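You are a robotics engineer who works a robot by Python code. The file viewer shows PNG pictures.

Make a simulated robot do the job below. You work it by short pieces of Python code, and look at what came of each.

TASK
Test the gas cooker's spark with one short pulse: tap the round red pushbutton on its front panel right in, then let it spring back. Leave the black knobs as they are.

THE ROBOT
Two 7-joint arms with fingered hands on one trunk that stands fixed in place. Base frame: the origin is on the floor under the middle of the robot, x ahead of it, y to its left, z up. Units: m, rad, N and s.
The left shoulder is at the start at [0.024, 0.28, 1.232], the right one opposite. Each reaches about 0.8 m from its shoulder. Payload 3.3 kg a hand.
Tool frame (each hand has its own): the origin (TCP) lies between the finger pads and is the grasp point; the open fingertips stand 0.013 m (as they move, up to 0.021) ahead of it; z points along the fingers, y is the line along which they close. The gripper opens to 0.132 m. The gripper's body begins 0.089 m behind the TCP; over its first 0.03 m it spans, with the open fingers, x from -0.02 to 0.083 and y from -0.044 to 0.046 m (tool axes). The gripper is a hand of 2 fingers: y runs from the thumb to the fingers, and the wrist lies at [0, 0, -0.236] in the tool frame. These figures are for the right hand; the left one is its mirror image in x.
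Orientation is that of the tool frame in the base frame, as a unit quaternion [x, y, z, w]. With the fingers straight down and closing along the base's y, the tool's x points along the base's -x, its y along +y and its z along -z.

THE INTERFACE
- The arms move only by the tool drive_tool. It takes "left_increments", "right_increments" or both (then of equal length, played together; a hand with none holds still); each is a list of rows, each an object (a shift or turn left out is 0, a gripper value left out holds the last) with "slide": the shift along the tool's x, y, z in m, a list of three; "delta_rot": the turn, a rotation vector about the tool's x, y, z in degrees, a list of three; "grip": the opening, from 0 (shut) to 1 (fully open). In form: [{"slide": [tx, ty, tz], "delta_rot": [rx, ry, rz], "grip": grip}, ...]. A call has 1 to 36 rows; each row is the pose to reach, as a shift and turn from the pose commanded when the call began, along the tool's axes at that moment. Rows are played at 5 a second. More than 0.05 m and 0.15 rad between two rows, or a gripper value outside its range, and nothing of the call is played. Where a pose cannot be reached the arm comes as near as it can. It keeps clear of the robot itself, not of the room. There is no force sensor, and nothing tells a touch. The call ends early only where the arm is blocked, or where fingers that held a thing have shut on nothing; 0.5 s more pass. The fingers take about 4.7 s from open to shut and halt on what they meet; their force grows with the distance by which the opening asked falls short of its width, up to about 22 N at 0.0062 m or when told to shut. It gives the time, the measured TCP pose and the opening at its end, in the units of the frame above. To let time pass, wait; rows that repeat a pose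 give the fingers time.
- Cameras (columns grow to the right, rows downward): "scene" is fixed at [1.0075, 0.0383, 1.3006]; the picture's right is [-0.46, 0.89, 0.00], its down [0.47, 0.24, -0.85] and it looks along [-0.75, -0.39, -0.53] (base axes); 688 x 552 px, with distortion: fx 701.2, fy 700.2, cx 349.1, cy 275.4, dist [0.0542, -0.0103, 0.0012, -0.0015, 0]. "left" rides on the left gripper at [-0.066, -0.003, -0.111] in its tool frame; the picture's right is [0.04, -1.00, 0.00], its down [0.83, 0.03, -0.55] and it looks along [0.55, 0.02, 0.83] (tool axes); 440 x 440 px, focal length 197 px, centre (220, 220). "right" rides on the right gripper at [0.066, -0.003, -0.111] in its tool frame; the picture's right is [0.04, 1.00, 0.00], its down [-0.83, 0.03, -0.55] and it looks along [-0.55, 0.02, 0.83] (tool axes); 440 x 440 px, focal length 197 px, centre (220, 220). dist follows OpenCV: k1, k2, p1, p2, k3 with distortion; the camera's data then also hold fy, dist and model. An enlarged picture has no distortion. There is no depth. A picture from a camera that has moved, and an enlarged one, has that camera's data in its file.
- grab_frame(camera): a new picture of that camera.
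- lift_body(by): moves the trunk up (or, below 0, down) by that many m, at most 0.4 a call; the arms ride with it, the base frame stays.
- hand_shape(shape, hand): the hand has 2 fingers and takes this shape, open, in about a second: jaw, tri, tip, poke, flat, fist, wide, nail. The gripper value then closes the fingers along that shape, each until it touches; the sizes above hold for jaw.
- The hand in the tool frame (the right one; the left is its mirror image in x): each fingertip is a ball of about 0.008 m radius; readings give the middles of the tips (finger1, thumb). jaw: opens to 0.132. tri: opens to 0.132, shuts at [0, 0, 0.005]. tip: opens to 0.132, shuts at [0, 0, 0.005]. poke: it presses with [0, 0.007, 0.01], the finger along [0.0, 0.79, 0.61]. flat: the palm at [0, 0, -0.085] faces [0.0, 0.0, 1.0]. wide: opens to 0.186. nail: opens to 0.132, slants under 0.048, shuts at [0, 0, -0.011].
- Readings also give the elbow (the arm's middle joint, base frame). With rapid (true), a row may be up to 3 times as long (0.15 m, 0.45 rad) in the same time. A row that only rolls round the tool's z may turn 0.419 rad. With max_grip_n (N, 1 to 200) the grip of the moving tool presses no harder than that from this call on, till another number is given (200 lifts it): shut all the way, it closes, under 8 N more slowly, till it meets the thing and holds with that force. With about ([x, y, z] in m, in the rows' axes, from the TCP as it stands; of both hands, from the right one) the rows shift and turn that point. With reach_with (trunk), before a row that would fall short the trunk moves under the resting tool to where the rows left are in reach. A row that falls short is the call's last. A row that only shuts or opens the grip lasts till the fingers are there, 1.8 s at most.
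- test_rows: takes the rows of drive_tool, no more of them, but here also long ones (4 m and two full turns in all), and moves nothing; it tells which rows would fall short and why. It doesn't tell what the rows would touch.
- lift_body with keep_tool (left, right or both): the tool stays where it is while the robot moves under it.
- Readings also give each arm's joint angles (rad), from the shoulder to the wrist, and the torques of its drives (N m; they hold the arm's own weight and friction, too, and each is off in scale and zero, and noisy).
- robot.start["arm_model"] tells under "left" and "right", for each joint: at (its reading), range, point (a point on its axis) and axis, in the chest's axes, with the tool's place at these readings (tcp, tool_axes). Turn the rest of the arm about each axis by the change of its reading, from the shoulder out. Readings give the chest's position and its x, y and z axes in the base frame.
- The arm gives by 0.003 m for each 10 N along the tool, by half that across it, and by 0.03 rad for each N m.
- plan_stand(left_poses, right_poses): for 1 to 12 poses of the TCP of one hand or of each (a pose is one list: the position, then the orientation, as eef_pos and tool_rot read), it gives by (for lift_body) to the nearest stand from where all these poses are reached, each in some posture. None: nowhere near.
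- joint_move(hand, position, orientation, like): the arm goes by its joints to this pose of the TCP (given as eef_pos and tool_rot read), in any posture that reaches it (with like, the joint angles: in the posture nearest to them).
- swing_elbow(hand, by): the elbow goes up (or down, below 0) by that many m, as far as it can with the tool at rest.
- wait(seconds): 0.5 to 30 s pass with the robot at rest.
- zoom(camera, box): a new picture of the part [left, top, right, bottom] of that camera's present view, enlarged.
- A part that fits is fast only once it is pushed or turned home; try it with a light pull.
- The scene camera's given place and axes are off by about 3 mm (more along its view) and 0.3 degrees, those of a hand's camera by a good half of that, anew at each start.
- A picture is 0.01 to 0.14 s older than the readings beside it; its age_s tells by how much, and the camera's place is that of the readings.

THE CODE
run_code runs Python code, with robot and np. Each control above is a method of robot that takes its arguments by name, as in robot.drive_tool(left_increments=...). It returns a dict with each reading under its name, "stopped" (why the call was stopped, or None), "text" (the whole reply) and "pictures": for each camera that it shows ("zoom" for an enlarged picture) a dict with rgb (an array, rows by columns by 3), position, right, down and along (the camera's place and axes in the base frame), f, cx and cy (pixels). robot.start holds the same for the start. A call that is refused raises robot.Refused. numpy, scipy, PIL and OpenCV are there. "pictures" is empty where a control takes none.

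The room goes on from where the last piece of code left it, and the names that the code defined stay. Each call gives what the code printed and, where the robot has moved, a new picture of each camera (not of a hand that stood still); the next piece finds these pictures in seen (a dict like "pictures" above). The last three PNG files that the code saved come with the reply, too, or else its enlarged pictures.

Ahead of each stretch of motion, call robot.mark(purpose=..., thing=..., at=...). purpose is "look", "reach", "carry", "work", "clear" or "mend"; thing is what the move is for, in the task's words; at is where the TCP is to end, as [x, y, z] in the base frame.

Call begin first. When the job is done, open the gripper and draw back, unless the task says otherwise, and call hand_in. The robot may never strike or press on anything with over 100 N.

Request:
begin()

```text
The code runs in /workdir/runs/start0.
clock: 0.0
left_eef_pos: [0.2825, -0.0355, 1.0508]
left_tool_rot: [0.0, 1.0, -0.001, -0.001]
left_width: 0.1321
left_shape: jaw
left_fingertips: [[0.0001, 0.074, 0.0052], [0.0006, -0.0747, 0.005]]
left_joint angles: [2.072, -0.271, -1.557, 1.539, -1.461, 0.464, -1.304]
left_joint torques: [11.47, 4.28, 4.14, -2.31, -0.04, -0.01, -0.06]
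left_elbow: [0.2614, 0.1759, 1.3585]
right_eef_pos: [0.376, -0.3995, 0.9404]
right_tool_rot: [0.0, 1.0, 0.001, -0.001]
right_width: 0.1318
right_shape: jaw
right_fingertips: [[0.0005, 0.074, 0.0047], [0.0003, -0.0739, 0.0052]]
right_joint angles: [1.834, 0.981, -1.859, 1.768, -1.464, 0.115, 0.775]
right_joint torques: [9.73, -1.82, 5.86, 0.32, 0.08, -0.14, -0.01]
right_elbow: [0.2052, -0.5052, 1.2668]
trunk travel left (down, up): [-0.513, 0.248]
chest position: [0.0075, -0.0028, 1.2316]
chest axes: [[0.9998, 0.0, -0.0204], [0.0, 1.0, 0.0023], [0.0204, -0.0023, 0.9998]]
at 0 s; pictures: scene, right, left
```

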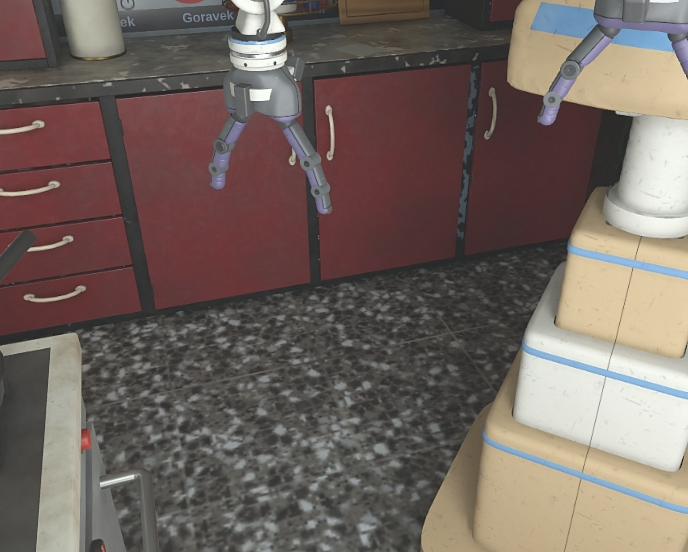

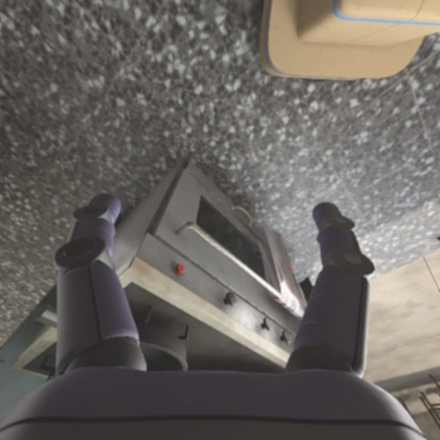

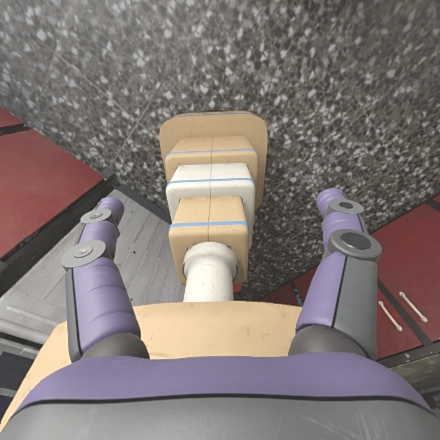

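```python
from PIL import Image
S=robot.start
print(S.keys())
for k,p in S['pictures'].items():
    print(k,{a:b for a,b in p.items() if a!='rgb'})
print(S['arm_model'])
z1=robot.zoom(camera='scene',box=[20,380,192,552])['pictures']['zoom']
z2=robot.zoom(camera='right',box=[120,180,320,380])['pictures']['zoom']
z3=robot.zoom(camera='right',box=[145,235,220,310])['pictures']['zoom']
for i,z in enumerate([z1,z2,z3]):
    Image.fromarray(z['rgb']).save(f'z{i}.png'); print({a:b for a,b in z.items() if a!='rgb'}, z['rgb'].shape)
```

```text
dict_keys(['stopped', 'text', 'clock', 'left_eef_pos', 'left_tool_rot', 'left_width', 'left_shape', 'left_fingertips', 'left_joint angles', 'left_joint torques', 'left_elbow', 'right_eef_pos', 'right_tool_rot', 'right_width', 'right_shape', 'right_fingertips', 'right_joint angles', 'right_joint torques', 'right_elbow', 'trunk travel left (down, up)', 'chest position', 'chest axes', 'pictures', 'arm_model'])
scene {'position': array([1.0075, 0.0383, 1.3006]), 'right': array([-0.4581,  0.8889,  0.    ]), 'down': array([ 0.472 ,  0.2432, -0.8474]), 'along': array([-0.7532, -0.3882, -0.531 ]), 'f': 701.2, 'cx': 349.1, 'cy': 275.4, 'fy': 700.2, 'dist': array([ 0.0542, -0.0103,  0.0012, -0.0015,  0.    ]), 'model': 'radial', 'age_s': 0.061}
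right {'position': array([ 0.3105, -0.4032,  1.0533]), 'right': array([-4.150e-02,  9.992e-01, -3.000e-04]), 'down': array([0.8327, 0.0347, 0.5527]), 'along': array([ 0.5522,  0.0227, -0.8334]), 'f': 197.2, 'cx': 220.0, 'cy': 220.0, 'age_s': 0.035}
left {'position': array([ 0.347 , -0.0373,  1.1628]), 'right': array([-4.000e-02, -9.992e-01, -4.000e-04]), 'down': array([-0.8316,  0.0332,  0.5544]), 'along': array([-0.5539,  0.0226, -0.8323]), 'f': 197.2, 'cx': 220.0, 'cy': 220.0, 'age_s': 0.023}
{'left': {'at': [2.07083, -0.26983, -1.55614, 1.53868, -1.46171, 0.46478, -1.30341], 'range': [[-1.15192, 2.96706], [-0.40143, 2.56563], [-2.56563, 2.56563], [0.03491, 2.51327], [-1.46608, 1.46608], [-2.00713, 2.00713], [-3.00197, 3.00197]], 'point': [[0.0157, 0.217, 0.0004], [0.0157, 0.283, 0.0003], [0.0895, 0.2598, 0.0409], [0.2547, 0.1784, 0.1326], [0.2366, -0.0207, 0.1264], [0.2686, -0.0293, 0.0639], [0.2699, -0.0295, 0.0089]], 'axis': [[0.0, -1.0, 0.0023], [-0.4825, 0.002, 0.8759], [-0.8442, 0.2656, -0.4657], [0.4791, -0.0161, -0.8776], [-0.8515, 0.2345, -0.4691], [0.2642, 0.9645, 0.0025], [-0.0232, 0.0038, 0.9997]], 'slides': [False, False, False, False, False, False, False], 'tcp': [0.2741, -0.0302, -0.1724], 'tool_axes': [[-0.9997, 0.0001, -0.0232], [0.0001, 1.0, -0.0038], [0.0232, -0.0038, -0.9997]]}, 'right': {'at': [1.83486, 0.98053, -1.85843, 1.76837, -1.46363, 0.11519, 0.77458], 'range': [[-1.15192, 2.96706], [-0.40143, 2.56563], [-2.56563, 2.56563], [0.03491, 2.51327], [-1.46608, 1.46608], [-2.00713, 2.00713], [-3.00197, 3.00197]], 'point': [[0.0157, -0.2113, 0.0014], [0.0157, -0.2774, 0.0015], [0.0626, -0.3499, 0.0146], [0.1958, -0.5041, 0.0431], [0.3583, -0.3884, 0.0286], [0.3656, -0.3944, -0.0415], [0.3669, -0.3946, -0.0965]], 'axis': [[0.0, -1.0, 0.0023], [0.2643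, -0.0022, -0.9644], [0.5367, -0.8305, 0.149], [-0.0261, 0.1602, 0.9867], [0.6918, -0.7096, 0.1335], [0.7146, 0.6994, 0.0138], [0.0229, -0.0037, -0.9997]], 'slides': [False, False, False, False, False, False, False], 'tcp': [0.371, -0.3953, -0.2778], 'tool_axes': [[-0.9997, 0.0, -0.0229], [0.0001, 1.0, -0.0037], [0.0229, -0.0037, -0.9997]]}}
{'position': array([1.0075, 0.0383, 1.3006]), 'right': array([-0.4581,  0.8889,  0.    ]), 'down': array([ 0.472 ,  0.2432, -0.8474]), 'along': array([-0.7532, -0.3882, -0.531 ]), 'f': 2253.8, 'cx': 1114.2, 'cy': -331.5, 'age_s': 0.061} (548, 688, 3)
{'position': array([ 0.3105, -0.4032,  1.0533]), 'right': array([-4.150e-02,  9.992e-01, -3.000e-04]), 'down': array([0.8327, 0.0347, 0.5527]), 'along': array([ 0.5522,  0.0227, -0.8334]), 'f': 433.8, 'cx': 220.0, 'cy': 88.0, 'age_s': 0.035} (440, 440, 3)
{'position': array([ 0.3105, -0.4032,  1.0533]), 'right': array([-4.150e-02,  9.992e-01, -3.000e-04]), 'down': array([0.8327, 0.0347, 0.5527]), 'along': array([ 0.5522,  0.0227, -0.8334]), 'f': 1156.7, 'cx': 440.0, 'cy': -88.0, 'age_s': 0.035} (440, 440, 3)
at 0 s; pictures: z0.png, z1.png, z2.png
```

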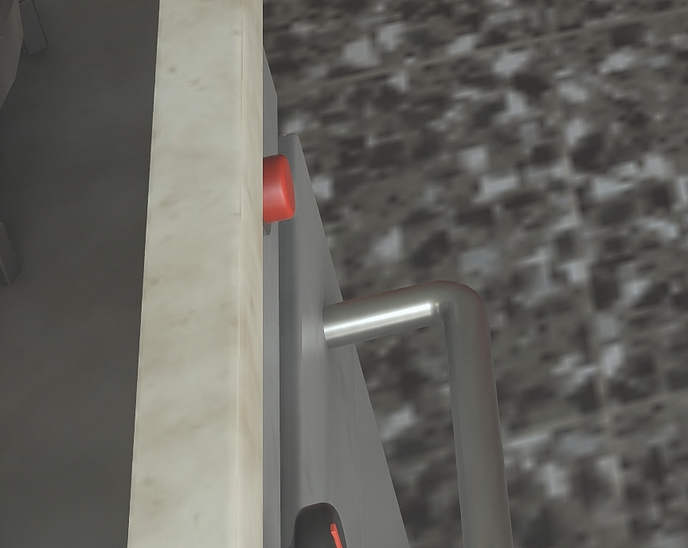

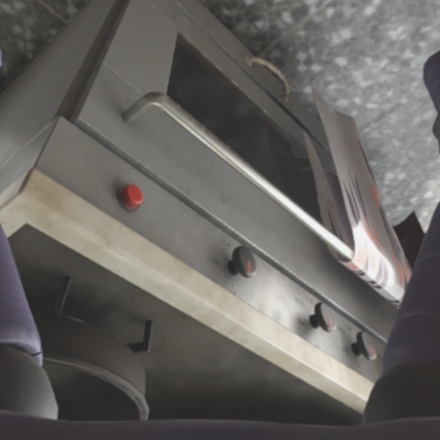

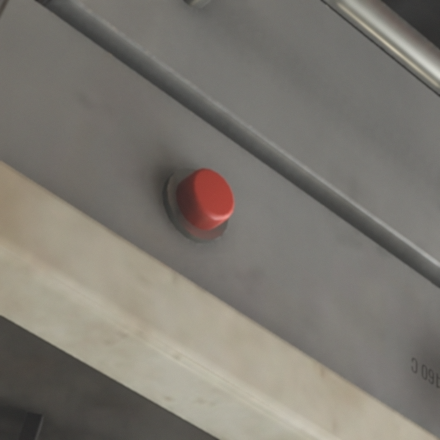

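```python
np.set_printoptions(precision=4,suppress=True)
def ray(p,u,v):
    d=p['along']+p['right']*(u-p['cx'])/p['f']+p['down']*(v-p['cy'])/p['f']
    return np.array(p['position']),d/np.linalg.norm(d)
def tri(*rs):
    A=np.zeros((3,3));b=np.zeros(3)
    for o,d in rs:
        M=np.eye(3)-np.outer(d,d);A+=M;b+=M@o
    x=np.linalg.solve(A,b)
    return x,[np.linalg.norm(np.cross(x-o,d)) for o,d in rs]
def proj(p,x):
    r=np.array(x)-p['position'];z=r@p['along']
    return np.array([p['cx']+p['f']*(r@p['right'])/z,p['cy']+p['f']*(r@p['down'])/z])
print('btn',tri(ray(z1,287,187),ray(z3,213,192)))
def hdir(p,a,b):
    n=np.cross(ray(p,*a)[1],ray(p,*b)[1]);d=np.cross(n,[0,0,1]);d/=np.linalg.norm(d);return d,np.degrees(np.arctan2(d[1],d[0]))
print(hdir(z1,(159,0),(128,547)),hdir(z1,(263,0),(263,547)))
print(hdir(z2,(35,169),(374,383)),hdir(z3,(0,160),(416,440)),hdir(z3,(0,316),(218,440)))
print('handle post',tri(ray(z1,327,326),ray(z2,127,117)))
print('handle corner',tri(ray(z1,460,303),ray(z2,155,99)))
za=robot.zoom(camera='scene',box=[30,394,145,486])['pictures']['zoom']
zb=robot.zoom(camera='scene',box=[0,200,344,552])['pictures']['zoom']
Image.fromarray(za['rgb']).save('za.png');Image.fromarray(zb['rgb']).save('zb.png')
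Image.fromarray(z3['rgb'][140:270,135:265]).resize((780,780),Image.BICUBIC).save('zc.png')
```

```text
btn (array([ 0.6425, -0.4717,  0.7448]), [np.float64(0.004605460536158073), np.float64(0.004605460536157945)])
(array([-0.7057, -0.7085,  0.    ]), np.float64(-134.8873353665714)) (array([-0.707 , -0.7072,  0.    ]), np.float64(-134.98840418222073))
(array([-0.7067, -0.7076,  0.    ]), np.float64(-134.9638745639231)) (array([-0.7335, -0.6797,  0.    ]), np.float64(-137.18263060027715)) (array([-0.7087, -0.7055,  0.    ]), np.float64(-135.1308749275184))
handle post (array([ 0.6239, -0.4961,  0.6446]), [np.float64(0.004466663810792397), np.float64(0.00446666381079232)])
handle corner (array([ 0.5941, -0.4601,  0.6465]), [np.float64(0.006412764558812697), np.float64(0.006412764558812615)])
at 0 s; pictures: za.png, zb.png, zc.png
```

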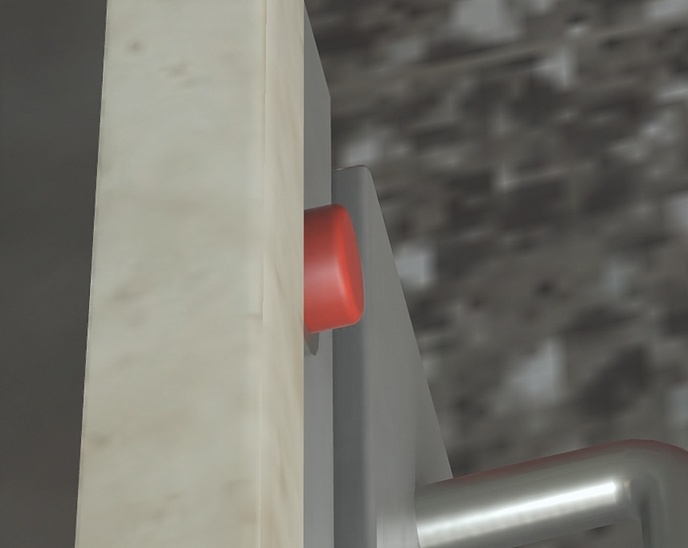

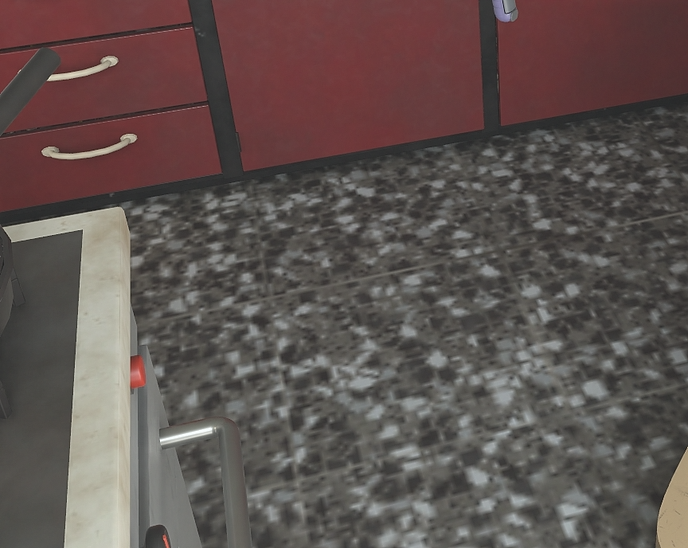

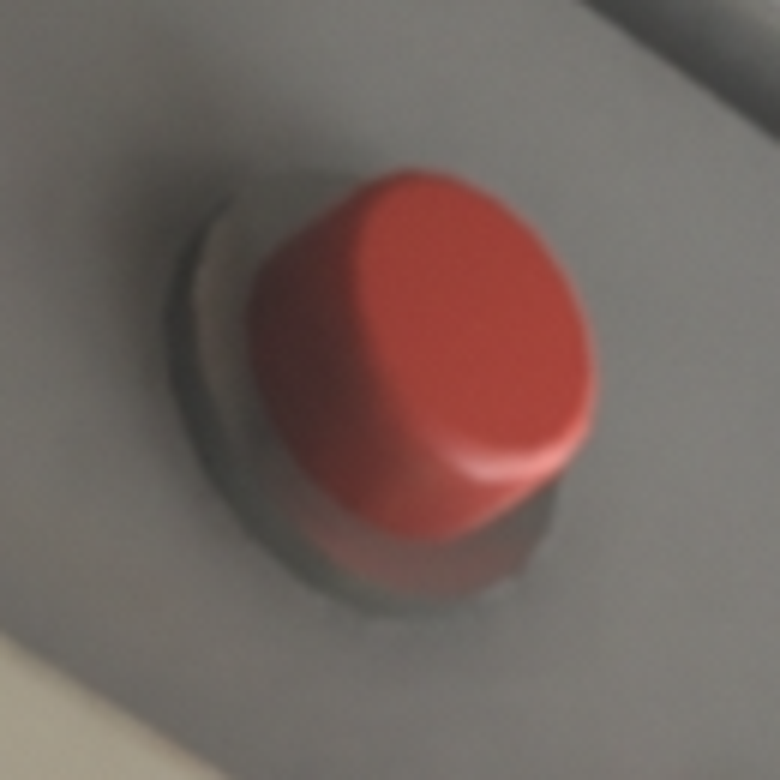

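```python
from scipy.spatial.transform import Rotation as R, Slerp
from PIL import ImageDraw
def tips(st,h='right'):
    return np.array(st[h+'_eef_pos'])+R.from_quat(st[h+'_tool_rot']).apply(np.array(st[h+'_fingertips']))
def overlay(p,pts,name,rad=0.008,scale=1):
    im=Image.fromarray(p['rgb']); im=im.resize((im.width*scale,im.height*scale),Image.BICUBIC);d=ImageDraw.Draw(im)
    for x in pts:
        u=proj(p,x)*scale;r=scale*rad*p['f']/((x-p['position'])@p['along'])
        d.ellipse([u[0]-r,u[1]-r,u[0]+r,u[1]+r],outline=(0,255,0));print(name,u/scale,r/scale)
    im.save(name)
zt=robot.zoom(camera='scene',box=[195,120,345,240])['pictures']['zoom']
overlay(zt,tips(S),'t0.png')
zl=robot.zoom(camera='scene',box=[500,60,615,152])['pictures']['zoom']
overlay(zl,tips(S,'left'),'t1.png')
overlay(S['pictures']['right'],tips(S),'t2.png',scale=2)
```

```text
t0.png [570.0042 402.3438] 31.597079465187775
t0.png [ 93.7849 292.9271] 29.498639800491187
t1.png [1149.355   507.2066] 49.18927621107247
t1.png [241.6599 359.1093] 45.34164778506367
t2.png [329.1011 208.2135] 11.639751498548954
t2.png [112.0149 199.965 ] 11.865979939106483
at 0 s; pictures: t0.png, t1.png, t2.png
```

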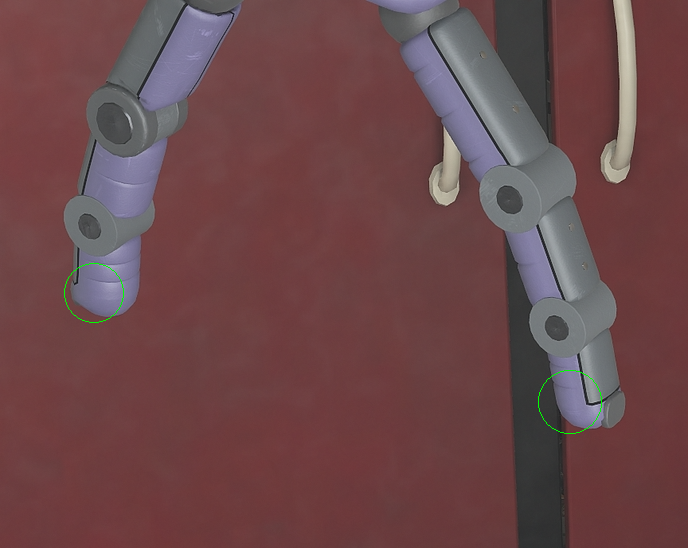

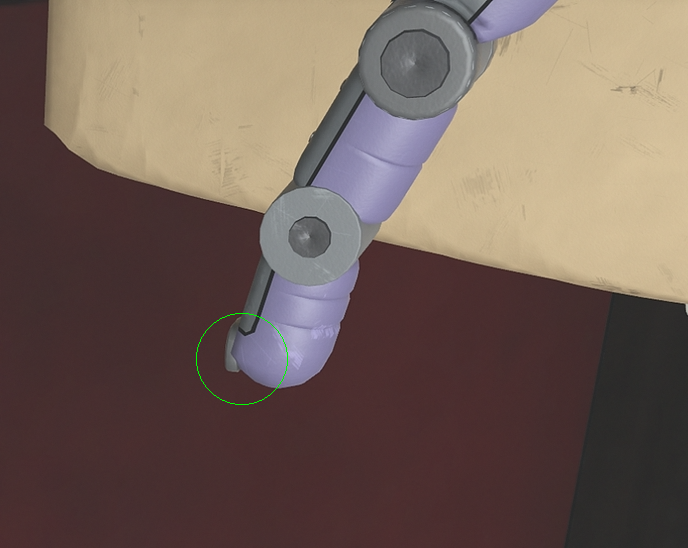

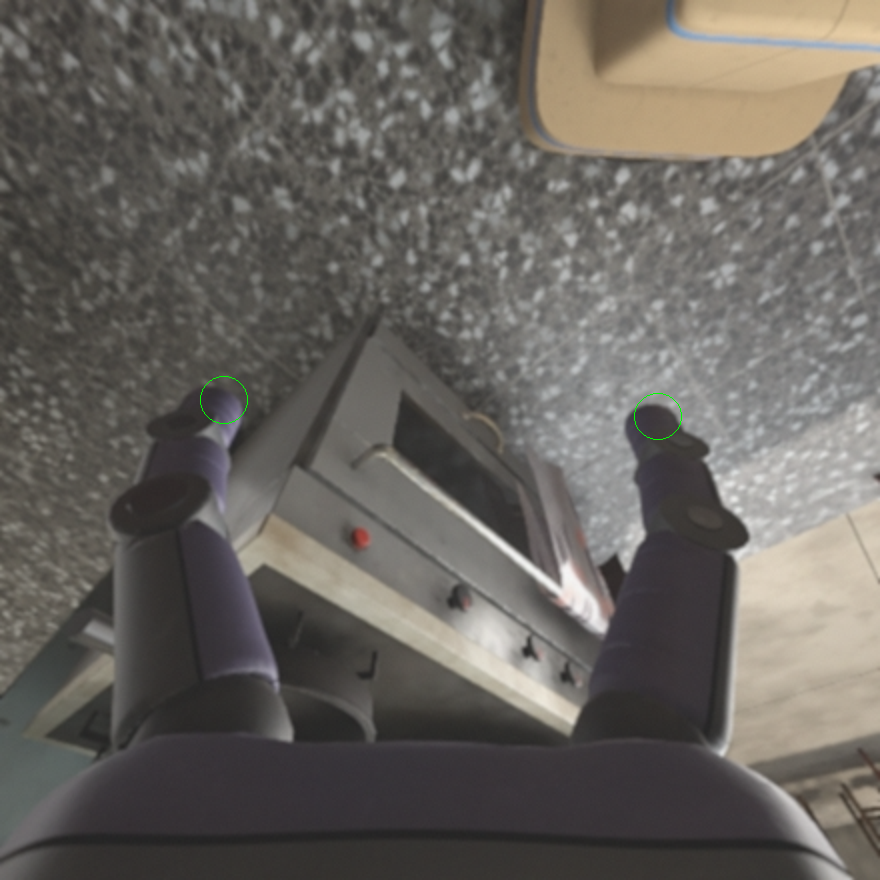

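```python
n=np.array([1,-1,0])/np.sqrt(2); tdir=np.array([1,1,0])/np.sqrt(2); up=np.array([0,0,1.])
B=np.array([0.6425,-0.476,0.7448])
R0=R.from_quat(S['right_tool_rot'])
def ori(tilt,roll,yaw=-45):
    a=np.radians(tilt);h=np.array([np.cos(np.radians(yaw)),np.sin(np.radians(yaw)),0])
    z=h*np.cos(a)-up*np.sin(a); y=np.cross(up,h); x=np.cross(y,z)
    return R.from_matrix(np.c_[x,y,z])*R.from_euler('z',roll,degrees=True)
for tilt in (0,15,30):
  for yaw in (-45,-30):
    for roll in (0,-45,-90,-135,180,90):
        Rr=ori(tilt,roll,yaw);q=list(Rr.as_quat())
        r=robot.plan_stand(right_poses=[list(B-n*0.08)+q,list(B+n*0.005)+q])
        print(tilt,yaw,roll,round(np.degrees((R0.inv()*Rr).magnitude())),Rr.apply([0,1,0]),r['text'][:150].replace('\n',' | '))
a=robot.zoom(camera='right',box=[75,165,150,240])['pictures']['zoom'];overlay(a,tips(S),'t0.png')
a=robot.zoom(camera='right',box=[290,175,365,250])['pictures']['zoom'];overlay(a,tips(S),'t1.png')
```

```text
0 -45 0 99 [0.7071 0.7071 0.    ] by: -0.4
0 -45 -45 90 [ 0.5     0.5    -0.7071] by: -0.4
0 -45 -90 99 [ 0.  0. -1.] by: -0.4
0 -45 -135 120 [-0.5    -0.5    -0.7071] by: -0.4
0 -45 180 149 [-0.7071 -0.7071  0.    ] by: -0.4
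0 -45 90 149 [0. 0. 1.] by: -0.4
0 -30 0 94 [0.5   0.866 0.   ] by: -0.3
0 -30 -45 91 [ 0.3536  0.6124 -0.7071] by: -0.3
0 -30 -90 105 [ 0.  0. -1.] by: -0.3
0 -30 -135 129 [-0.3536 -0.6124 -0.7071] by: -0.3
0 -30 180 159 [-0.5   -0.866  0.   ] by: -0.3
0 -30 90 139 [0. 0. 1.] by: -0.3
15 -45 0 86 [0.7071 0.7071 0.    ] by: -0.3
15 -45 -45 75 [ 0.3706  0.6294 -0.683 ] by: -0.3
15 -45 -90 86 [-0.183   0.183  -0.9659] by: -0.3
15 -45 -135 112 [-0.6294 -0.3706 -0.683 ] by: -0.3
15 -45 180 145 [-0.7071 -0.7071  0.    ] by: -0.3
15 -45 90 145 [ 0.183  -0.183   0.9659] by: -0.3
15 -30 0 80 [0.5   0.866 0.   ] by: -0.3
15 -30 -45 76 [ 0.1951  0.7039 -0.683 ] by: -0.3
15 -30 -90 93 [-0.2241  0.1294 -0.9659] by: -0.3
15 -30 -135 122 [-0.512  -0.5209 -0.683 ] by: -0.3
15 -30 180 156 [-0.5   -0.866  0.   ] by: -0.3
15 -30 90 133 [ 0.2241 -0.1294  0.9659] by: -0.3
30 -45 0 74 [0.7071 0.7071 0.    ] by: -0.3
30 -45 -45 60 [ 0.25    0.75   -0.6124] by: -0.3
30 -45 -90 74 [-0.3536  0.3536 -0.866 ] by: -0.3
30 -45 -135 105 [-0.75   -0.25   -0.6124] by: -0.3
30 -45 180 141 [-0.7071 -0.7071  0.    ] by: -0.3
30 -45 90 141 [ 0.3536 -0.3536  0.866 ] by: -0.3
30 -30 0 67 [0.5   0.866 0.   ] by: -0.3
30 -30 -45 62 [ 0.0474  0.7891 -0.6124] by: -0.3
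30 -30 -90 83 [-0.433  0.25  -0.866] by: -0.3
30 -30 -135 116 [-0.6597 -0.4356 -0.6124] by: -0.3
30 -30 180 154 [-0.5   -0.866  0.   ] by: -0.3
30 -30 90 129 [ 0.433 -0.25   0.866] by: -0.3
t0.png [1490.6457  253.565 ] 68.27434360228995
t0.png [217.3003 205.1823] 69.60131336493139
t1.png [229.2457 194.865 ] 68.27434360228995
t1.png [-1044.0997   146.4823] 69.60131336493139
at 0 s; pictures: scene, t0.png, t1.png
```

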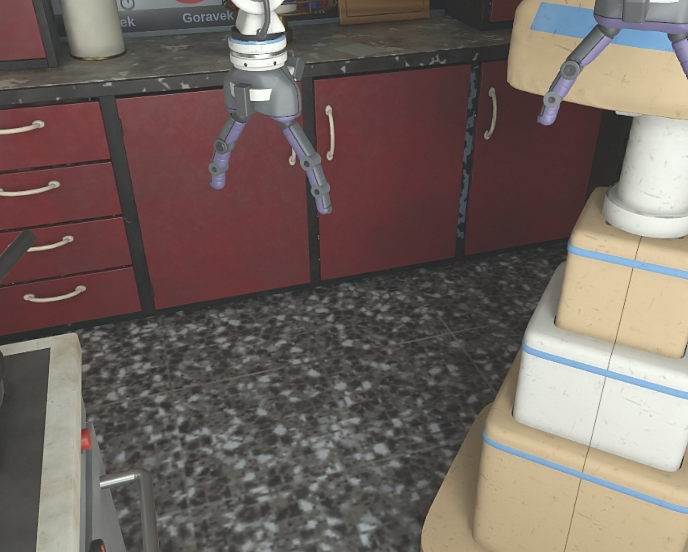

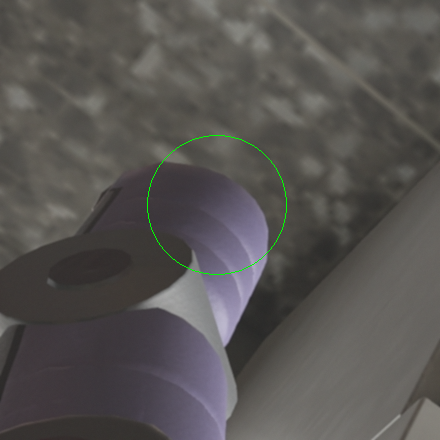

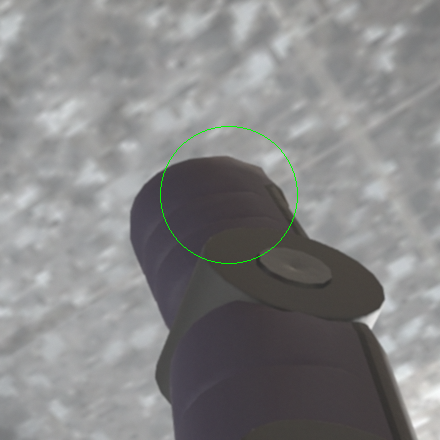

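```python
robot.mark(purpose='reach',thing='round red pushbutton',at=[float(v) for v in B-n*0.05])
s1=robot.hand_shape(shape='poke',hand='right');print(s1['text'])
a=robot.zoom(camera='scene',box=[170,70,370,230])['pictures']['zoom'];overlay(a,tips(s1),'t0.png');zs1=a
a=robot.zoom(camera='right',box=[110,130,330,350])['pictures']['zoom'];overlay(a,tips(s1),'t1.png')
```

```text
clock: 1.6
left_eef_pos: [0.2821, -0.0356, 1.0506]
left_tool_rot: [0.0, 1.0, 0.0, -0.002]
left_width: 0.1321
left_shape: jaw
left_fingertips: [[0.0001, 0.074, 0.0052], [0.0006, -0.0747, 0.005]]
left_joint angles: [2.07, -0.271, -1.557, 1.538, -1.463, 0.466, -1.304]
left_joint torques: [11.43, 4.56, 4.07, -2.57, -0.09, -0.02, -0.01]
left_elbow: [0.2614, 0.1759, 1.3585]
right_eef_pos: [0.3755, -0.3993, 0.9407]
right_tool_rot: [0.0, 1.0, 0.001, -0.001]
right_width: 0.0
right_shape: poke
right_fingertips: [[-0.0005, 0.0124, -0.0281], [-0.0005, 0.001, 0.0029]]
right_joint angles: [1.836, 0.981, -1.857, 1.77, -1.464, 0.117, 0.775]
right_joint torques: [9.99, -1.76, 6.18, 0.08, 0.06, -0.13, -0.04]
right_elbow: [0.204, -0.5087, 1.27]
trunk travel left (down, up): [-0.513, 0.248]
chest position: [0.0075, -0.0028, 1.2316]
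chest axes: [[0.9998, 0.0, -0.0204], [0.0, 1.0, 0.0023], [0.0204, -0.0023, 0.9998]]
t0.png [352.3843 348.8877] 23.5653271421238
t0.png [330.048  425.2382] 22.97685211555106
t1.png [268.8388 212.2855] 29.343430015072787
t1.png [225.8195 154.0465] 23.70528094335993
at 2 s; pictures: scene, right, t0.png, t1.png
```

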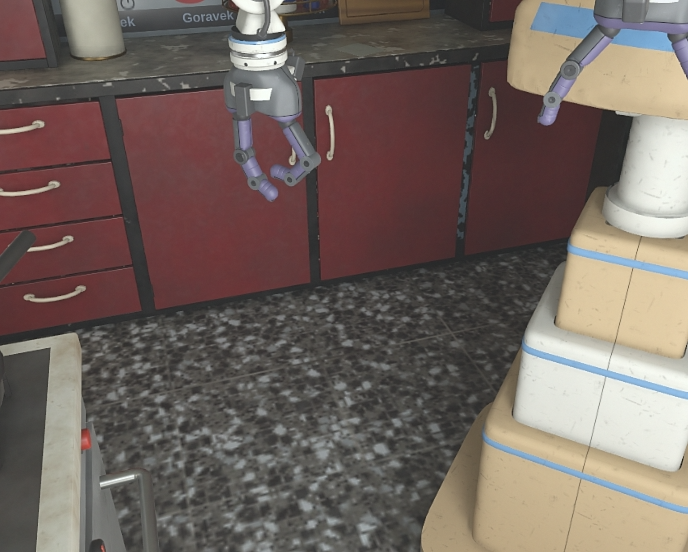

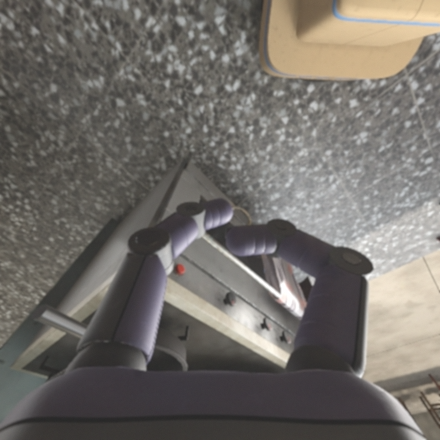

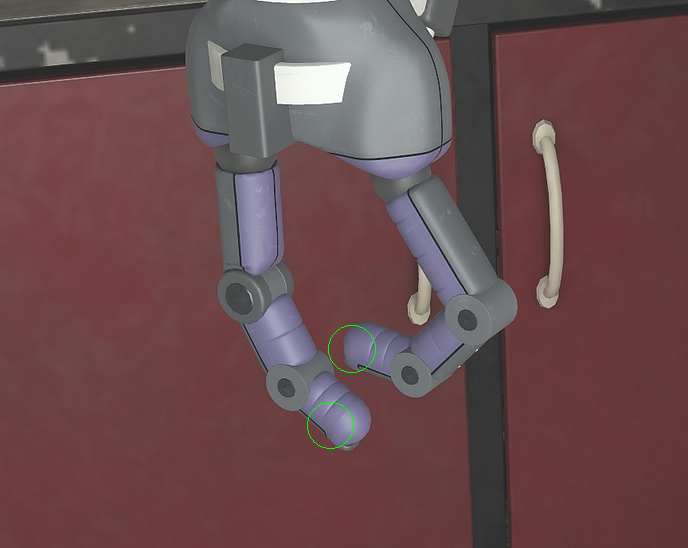

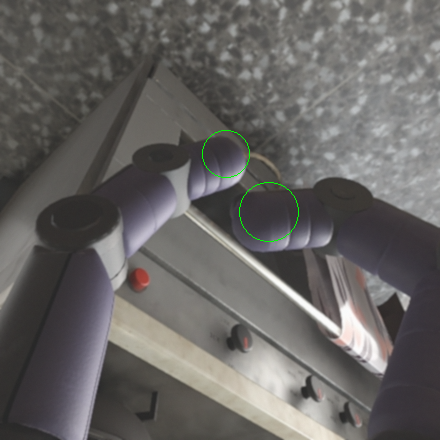

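```python
from scipy.optimize import least_squares
M=S['arm_model']['right'];q_at=np.array(M['at']);rng=np.array(M['range'])
CA=np.array(S['chest axes']).T;CP=np.array(S['chest position'])
def fk(q,dz=0):
    Rt=np.eye(3);t=np.zeros(3)
    for i in range(7):
        Ri=R.from_rotvec(np.array(M['axis'][i])*(q[i]-q_at[i])).as_matrix();p=np.array(M['point'][i])
        t=t+Rt@(p-Ri@p);Rt=Rt@Ri
    return CP+[0,0,dz]+CA@(Rt@np.array(M['tcp'])+t),R.from_matrix(CA@Rt@np.array(M['tool_axes']).T)
print(fk(q_at)[0],fk(q_at)[1].as_quat())
def ik(p,Rr,dz,q0):
    mid=rng.mean(1);half=(rng[:,1]-rng[:,0])/2
    def f(q):
        a,b=fk(q,dz);return np.r_[(a-p)*100,(b*Rr.inv()).as_rotvec()*20,0.05*(q-q0),0.1*((q-mid)/half)**3]
    r=least_squares(f,np.clip(q0,rng[:,0]+1e-3,rng[:,1]-1e-3),bounds=(rng[:,0],rng[:,1]));return r.x,np.linalg.norm(r.fun[:6])
for dz in (-0.3,-0.35):
  for tilt,roll,yaw in [(20,0,-45),(20,30,-45),(25,25,-45),(15,0,-55),(15,90,-45),(15,60,-40)]:
    Rr=ori(tilt,roll,yaw);q,e=ik(B-n*0.06,Rr,dz,q_at);q2,e2=ik(B,Rr,dz,q)
    print(dz,tilt,roll,yaw,Rr.inv().apply(n),q.round(2),q2.round(2),round(e,3),round(e2,3))
```

```text
[ 0.3728 -0.3975  0.9454] [ 0.      1.     -0.0007  0.0013]
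-0.3 20 0 -45 [-0.342  -0.      0.9397] [ 1.76  0.39 -2.13  1.36 -1.43 -0.93  1.89] [ 1.62  0.55 -1.84  1.16 -1.02 -1.07  1.22] 0.002 0.0
-0.3 20 30 -45 [-0.2962  0.171   0.9397] [ 1.13  0.67 -1.07  1.53 -0.78 -1.59  1.12] [ 1.31  0.68 -1.33  1.28 -0.57 -1.33  1.04] 0.001 0.0
-0.3 25 25 -45 [-0.383   0.1786  0.9063] [ 1.78  0.44 -2.04  1.36 -1.41 -0.88  2.2 ] [ 1.62  0.57 -1.75  1.13 -1.06 -1.    1.59] 0.002 0.0
-0.3 15 0 -55 [-0.2549  0.1736  0.9513] [ 1.2   0.53 -1.18  1.32 -0.78 -1.73  0.73] [ 1.36  0.51 -1.44  1.04 -0.62 -1.44  0.69] 0.001 0.0
-0.3 15 90 -45 [-0.      0.2588  0.9659] [ 1.22  0.73 -1.41  1.58 -0.23 -1.6   1.9 ] [ 1.25  0.7  -1.44  1.33 -0.07 -1.38  1.75] 0.001 0.0
-0.3 15 60 -40 [-0.2044  0.1797  0.9623] [ 1.27  0.77 -1.42  1.62 -0.56 -1.51  1.66] [ 1.36  0.76 -1.58  1.39 -0.31 -1.28  1.5 ] 0.001 0.0
-0.35 20 0 -45 [-0.342  -0.      0.9397] [ 1.95  0.36 -2.26  1.43 -1.42 -0.77  1.93] [ 1.75  0.54 -1.88  1.18 -1.16 -0.99  1.31] 0.002 0.0
-0.35 20 30 -45 [-0.2962  0.171   0.9397] [ 1.93  0.37 -2.21  1.42 -1.45 -0.8   2.43] [ 1.72  0.56 -1.81  1.18 -1.15 -1.03  1.78] 0.002 0.0
-0.35 25 25 -45 [-0.383   0.1786  0.9063] [ 1.96  0.41 -2.18  1.41 -1.41 -0.71  2.24] [ 1.77  0.54 -1.85  1.13 -1.19 -0.88  1.7 ] 0.002 0.0
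-0.35 15 0 -55 [-0.2549  0.1736  0.9513] [ 1.89  0.09 -2.49  1.17 -1.47 -0.55  2.11] [ 1.68  0.32 -1.9   0.85 -1.26 -1.04  1.43] 0.002 0.001
-0.35 15 90 -45 [-0.      0.2588  0.9659] [ 1.2   0.74 -1.21  1.64 -0.28 -1.65  1.76] [ 1.27  0.72 -1.28  1.39 -0.16 -1.43  1.66] 0.001 0.0
-0.35 15 60 -40 [-0.2044  0.1797  0.9623] [ 1.19  0.78 -1.13  1.69 -0.6  -1.57  1.46] [ 1.34  0.79 -1.35  1.45 -0.4  -1.33  1.38] 0.001 0.0
at 2 s; pictures: none, as the robot has not moved
```

```python
Rp=ori(18,32,-45); TIP=np.array(s1['right_fingertips'][1])
pre=B-n*(0.008+0.035)-Rp.apply(TIP)
robot.mark(purpose='reach',thing='round red pushbutton',at=[float(v) for v in pre])
s2=robot.lift_body(by=-0.3);print(s2['text'])
def rows_to(p0,Ra,poses):
    return [{'slide':[float(v) for v in Ra.inv().apply(p-p0)],'delta_rot':[float(v) for v in (Ra.inv()*Rr).as_rotvec(degrees=True)]} for p,Rr in poses]
def path(p0,Ra,p1,Rb,N):
    sl=Slerp([0,1],R.concatenate([Ra,Rb]));out=[]
    for i in range(1,N+1):
        s=i/N;s=s*s*(3-2*s);out.append((p0+(p1-p0)*s,sl(s)))
    return out
p0=np.array(s2['right_eef_pos']);Ra=R.from_quat(s2['right_tool_rot'])
rows=rows_to(p0,Ra,path(p0,Ra,pre,Rp,19))
print(robot.test_rows(right_increments=rows)['text'])
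pr=robot.grab_frame(camera='right')['pictures']['right'];print(proj(pr,B))
```

```text
clock: 6.1
left_eef_pos: [0.2827, -0.0354, 0.718]
left_tool_rot: [0.0, 0.998, -0.001, -0.064]
left_width: 0.1321
left_shape: jaw
left_fingertips: [[0.0001, 0.074, 0.0052], [0.0006, -0.0747, 0.005]]
left_joint angles: [2.098, -0.271, -1.543, 1.564, -1.461, 0.457, -1.274]
left_joint torques: [11.34, 3.02, 3.75, -1.75, 0.06, 0.1, -0.02]
left_elbow: [0.3093, 0.1754, 1.0231]
right_eef_pos: [0.3764, -0.4002, 0.6427]
right_tool_rot: [0.0, 1.0, 0.001, -0.002]
right_width: 0.0
right_shape: poke
right_fingertips: [[-0.0005, 0.0119, -0.0334], [0.0003, -0.0008, 0.0042]]
right_joint angles: [2.046, 1.066, -1.892, 1.946, -1.464, 0.11, 0.862]
right_joint torques: [9.18, -1.83, 6.33, -0.3, 0.01, 0.03, -0.04]
right_elbow: [0.215, -0.5215, 0.97]
trunk travel left (down, up): [-0.213, 0.548]
chest position: [0.0416, -0.0012, 0.9324]
chest axes: [[0.9838, 0.0004, -0.179], [0.0, 1.0, 0.0023], [0.179, -0.0023, 0.9838]]
every row is in reach
right fingertips at the last pose, as now bent (base frame): [[0.594, -0.414, 0.763], [0.61, -0.445, 0.745]]
[129.8522 502.4686]
at 6 s; pictures: scene, right, left
```

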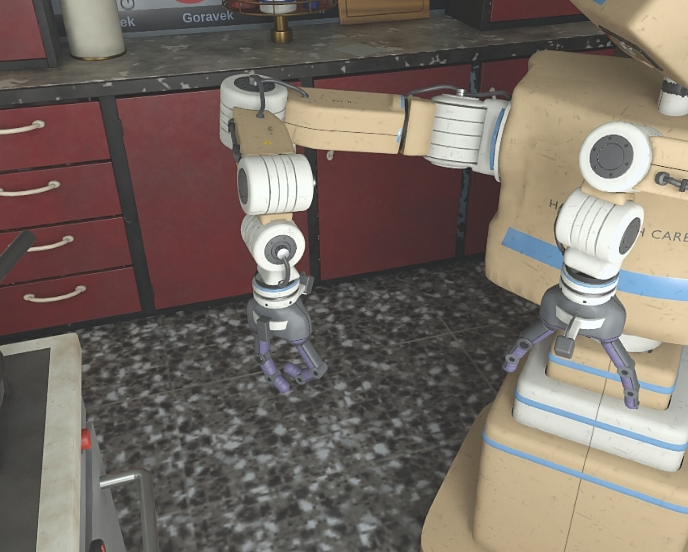

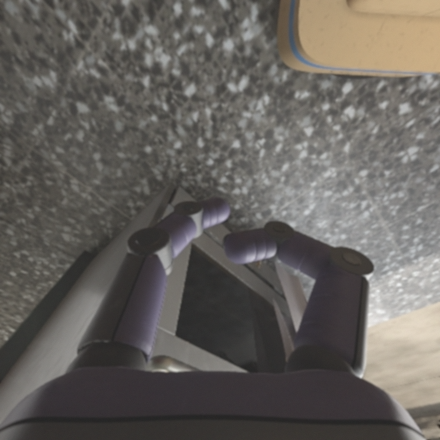

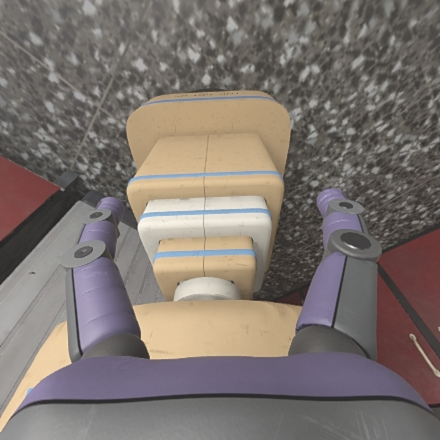

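```python
zs2=robot.zoom(camera='scene',box=[230,325,345,417])['pictures']['zoom'];overlay(zs2,tips(s2),'t2.png')
TIP=np.array(s2['right_fingertips'][1])
pre=B-n*(0.008+0.03)-Rp.apply(TIP)
robot.mark(purpose='reach',thing='round red pushbutton',at=[float(v) for v in pre])
rows=rows_to(p0,Ra,path(p0,Ra,pre,Rp,19))
s3=robot.drive_tool(right_increments=rows);print(s3['text'],pre,Rp.as_quat())
zs3=robot.zoom(camera='scene',box=[60,385,175,477])['pictures']['zoom'];overlay(zs3,list(tips(s3))+[B],'t0.png')
zr3=robot.zoom(camera='right',box=[170,175,270,275])['pictures']['zoom'];overlay(zr3,list(tips(s3))+[B],'t1.png',scale=2)
```

```text
t2.png [320.8705 254.4332] 34.42700211711777
t2.png [285.6268 359.2409] 33.54383852144411
clock: 9.1
left_eef_pos: [0.2836, -0.0353, 0.7178]
left_tool_rot: [0.0, 0.998, -0.001, -0.064]
left_width: 0.1321
left_shape: jaw
left_fingertips: [[0.0001, 0.074, 0.0052], [0.0006, -0.0747, 0.005]]
left_joint angles: [2.098, -0.269, -1.543, 1.567, -1.461, 0.457, -1.274]
left_joint torques: [11.59, 3.71, 4.03, -1.85, 0.08, 0.13, -0.03]
left_elbow: [0.3131, 0.1778, 1.026]
right_eef_pos: [0.5271, -0.4288, 0.7091]
right_tool_rot: [0.351, 0.844, -0.045, 0.403]
right_width: 0.0
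right_shape: poke
right_fingertips: [[-0.0005, 0.0119, -0.0334], [0.0008, -0.0005, 0.0042]]
right_joint angles: [2.14, 0.89, -2.087, 2.049, -1.325, -0.716, 1.916]
right_joint torques: [9.16, -2.63, 6.02, -0.74, 0.13, -0.63, -0.07]
right_elbow: [0.2504, -0.4912, 0.9935]
right joints allow a turn about the tool's z of: [1.047, -4.887]
trunk travel left (down, up): [-0.214, 0.547]
chest position: [0.0417, -0.001, 0.9319]
chest axes: [[0.9837, 0.0005, -0.1796], [-0.0002, 1.0, 0.0022], [0.1796, -0.0021, 0.9837]]
stopped in row 13 (left hand): the arm was blocked (arm near the robot's body); the commanded pose is now the measured one [ 0.6133 -0.4461  0.7467] [ 0.5036  0.6331 -0.0665  0.584 ]
t0.png [868.8895  35.3428] 39.61119647908549
t0.png [748.7698 155.6376] 39.06925325104175
t0.png [133.9136 297.7296] 43.55676360056877
t1.png [333.6906 308.3432] 68.42894062762502
t1.png [226.2756 136.2678] 52.67153757811497
t1.png [369.1386 348.5318] 28.663662076075184
at 9 s; pictures: scene, right, t2.png, t0.png, t1.png
```

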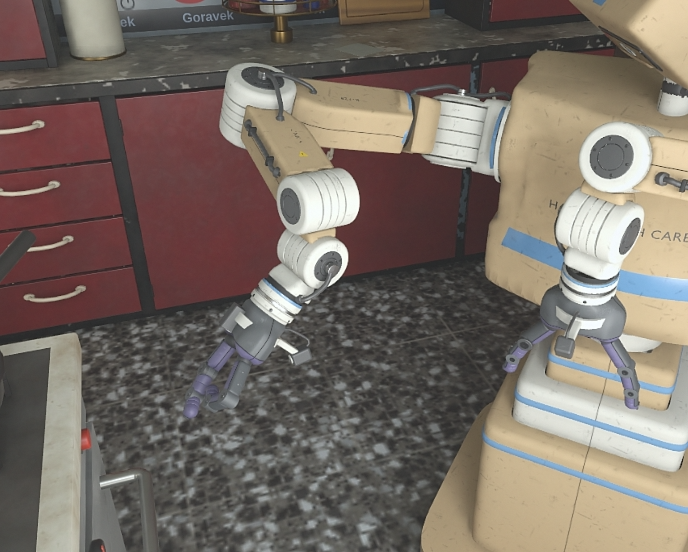

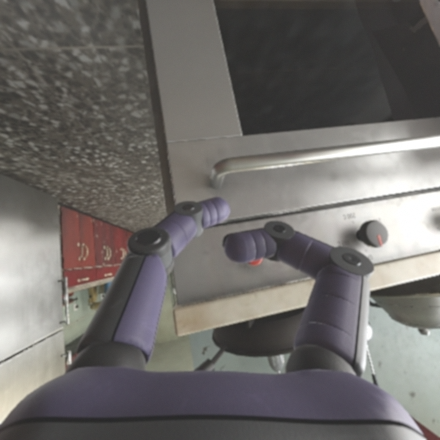

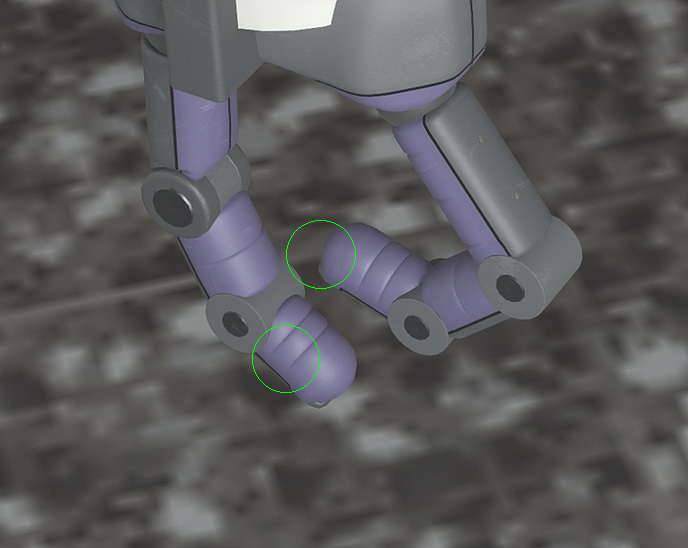

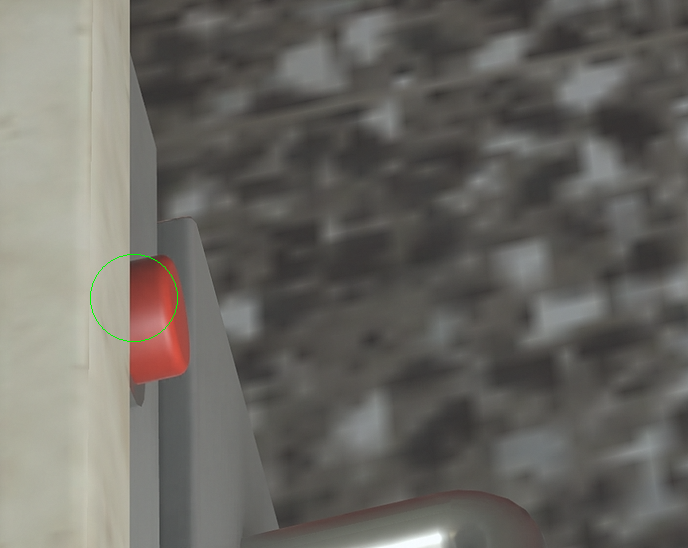

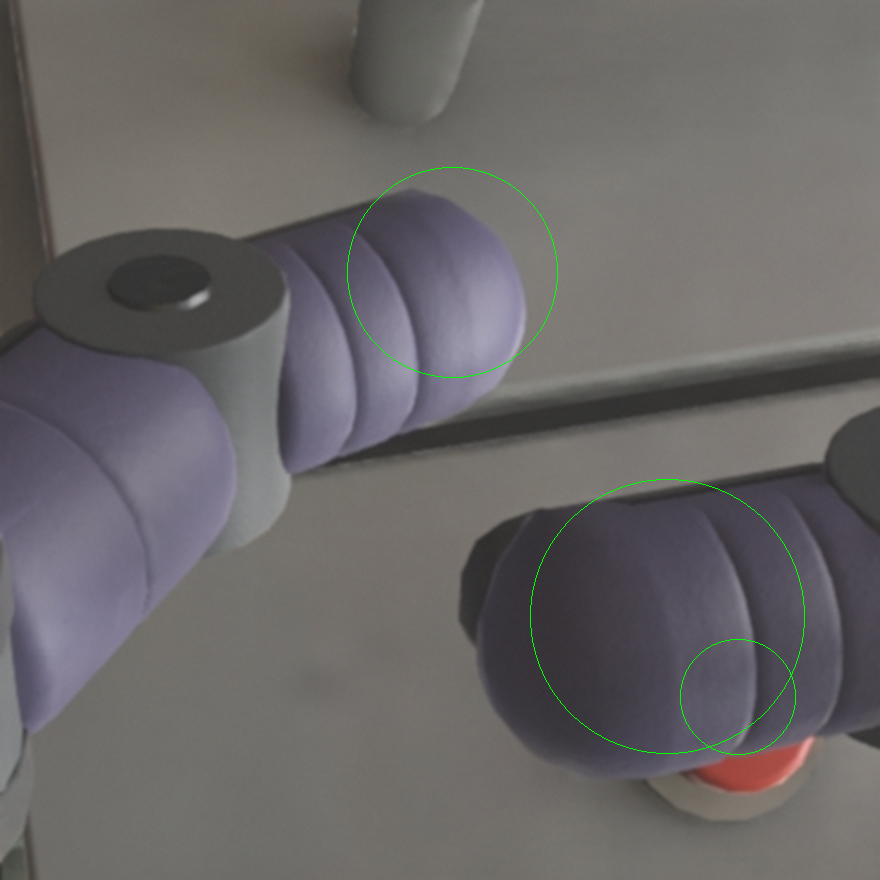

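```python
pl=robot.grab_frame(camera='left')['pictures']['left'];Image.fromarray(pl['rgb']).save('l.png')
p0=np.array(s3['right_eef_pos']);Ra=R.from_quat(s3['right_tool_rot'])
l0=np.array(s3['left_eef_pos']);La=R.from_quat(s3['left_tool_rot'])
N=9
rows=rows_to(p0,Ra,path(p0,Ra,pre,Rp,N))
print(robot.test_rows(right_increments=rows)['text'])
for d in ([0.04,0.07,0],[0.03,0.10,0]):
    lrows=rows_to(l0,La,path(l0,La,l0+d,La,N))
    print(d,robot.test_rows(right_increments=rows,left_increments=lrows)['text'])
```

```text
every row is in reach
right fingertips at the last pose, as now bent (base frame): [[0.599, -0.417, 0.764], [0.615, -0.448, 0.747]]
[0.04, 0.07, 0] every row is in reach
left fingertips at the last pose, as now bent (base frame): [[0.322, 0.111, 0.714], [0.322, -0.038, 0.714]]
right fingertips at the last pose, as now bent (base frame): [[0.599, -0.417, 0.764], [0.615, -0.448, 0.747]]
[0.03, 0.1, 0] every row is in reach
left fingertips at the last pose, as now bent (base frame): [[0.312, 0.141, 0.714], [0.312, -0.008, 0.714]]
right fingertips at the last pose, as now bent (base frame): [[0.599, -0.417, 0.764], [0.615, -0.448, 0.747]]
at 9 s; pictures: scene, l.png
```

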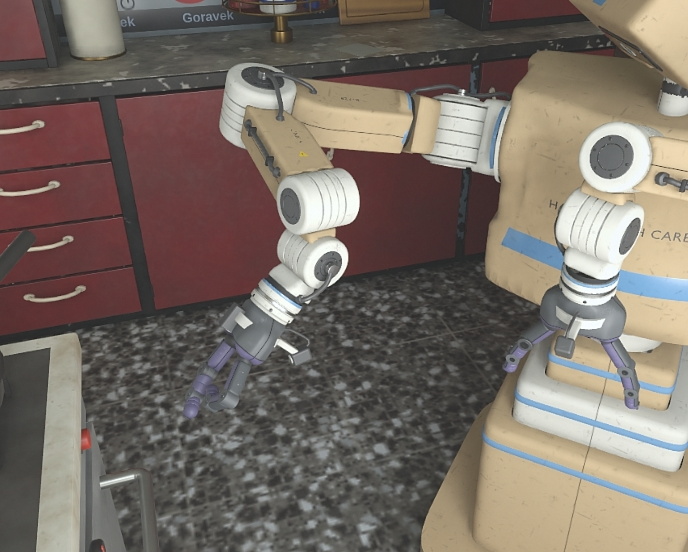

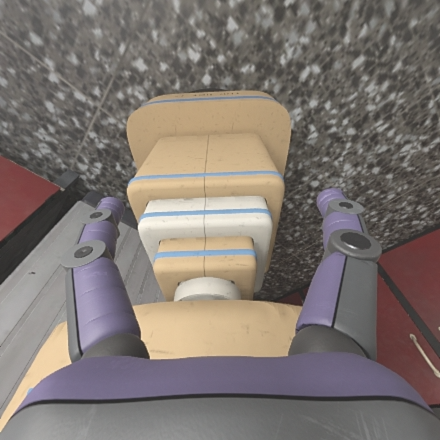

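```python
robot.mark(purpose='reach',thing='round red pushbutton',at=[float(v) for v in pre])
s4=robot.drive_tool(right_increments=rows,left_increments=lrows);print(s4['text'],pre,Rp.as_quat())
zs4=robot.zoom(camera='scene',box=[60,385,175,477])['pictures']['zoom'];overlay(zs4,list(tips(s4))+[B],'t0.png')
zr4=robot.zoom(camera='right',box=[180,180,280,280])['pictures']['zoom'];overlay(zr4,list(tips(s4))+[B],'t1.png',scale=2)
```

```text
clock: 12.1
left_eef_pos: [0.3112, 0.066, 0.7207]
left_tool_rot: [0.0, 0.998, -0.001, -0.064]
left_width: 0.1321
left_shape: jaw
left_fingertips: [[0.0001, 0.074, 0.0052], [0.0006, -0.0747, 0.005]]
left_joint angles: [2.239, 0.072, -1.761, 1.911, -1.213, 0.531, -1.265]
left_joint torques: [12.17, 2.39, 3.85, -2.21, 0.03, 0.01, 0.02]
left_elbow: [0.3159, 0.274, 1.0655]
right_eef_pos: [0.6112, -0.4461, 0.7481]
right_tool_rot: [0.502, 0.634, -0.067, 0.584]
right_width: 0.0
right_shape: poke
right_fingertips: [[-0.0005, 0.0119, -0.0334], [0.0008, -0.0005, 0.0042]]
right_joint angles: [2.037, 0.353, -2.367, 1.541, -1.473, -0.855, 2.721]
right_joint torques: [12.81, -1.12, 3.92, -1.71, -0.63, -0.79, 0.07]
right_elbow: [0.3272, -0.3633, 0.9904]
left joints allow a turn about the tool's z of: [1.745, -4.189]
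right joints allow a turn about the tool's z of: [0.175, -5.76]
trunk travel left (down, up): [-0.214, 0.547]
chest position: [0.0411, -0.0008, 0.9336]
chest axes: [[0.9839, 0.0002, -0.1785], [0.0, 1.0, 0.0009], [0.1785, -0.0009, 0.9839]] [ 0.6133 -0.4461  0.7467] [ 0.5036  0.6331 -0.0665  0.584 ]
t0.png [528.7713 164.3448] 43.49370733441026
t0.png [355.8557 242.9889] 42.9748463436519
t0.png [133.9136 297.7296] 43.55676360056877
t1.png [279.1103 273.4775] 68.45882704707122
t1.png [174.1757 104.1618] 52.69232088760649
t1.png [207.0793  51.3969] 41.193798659432716
at 12 s; pictures: scene, right, left, t0.png, t1.png
```

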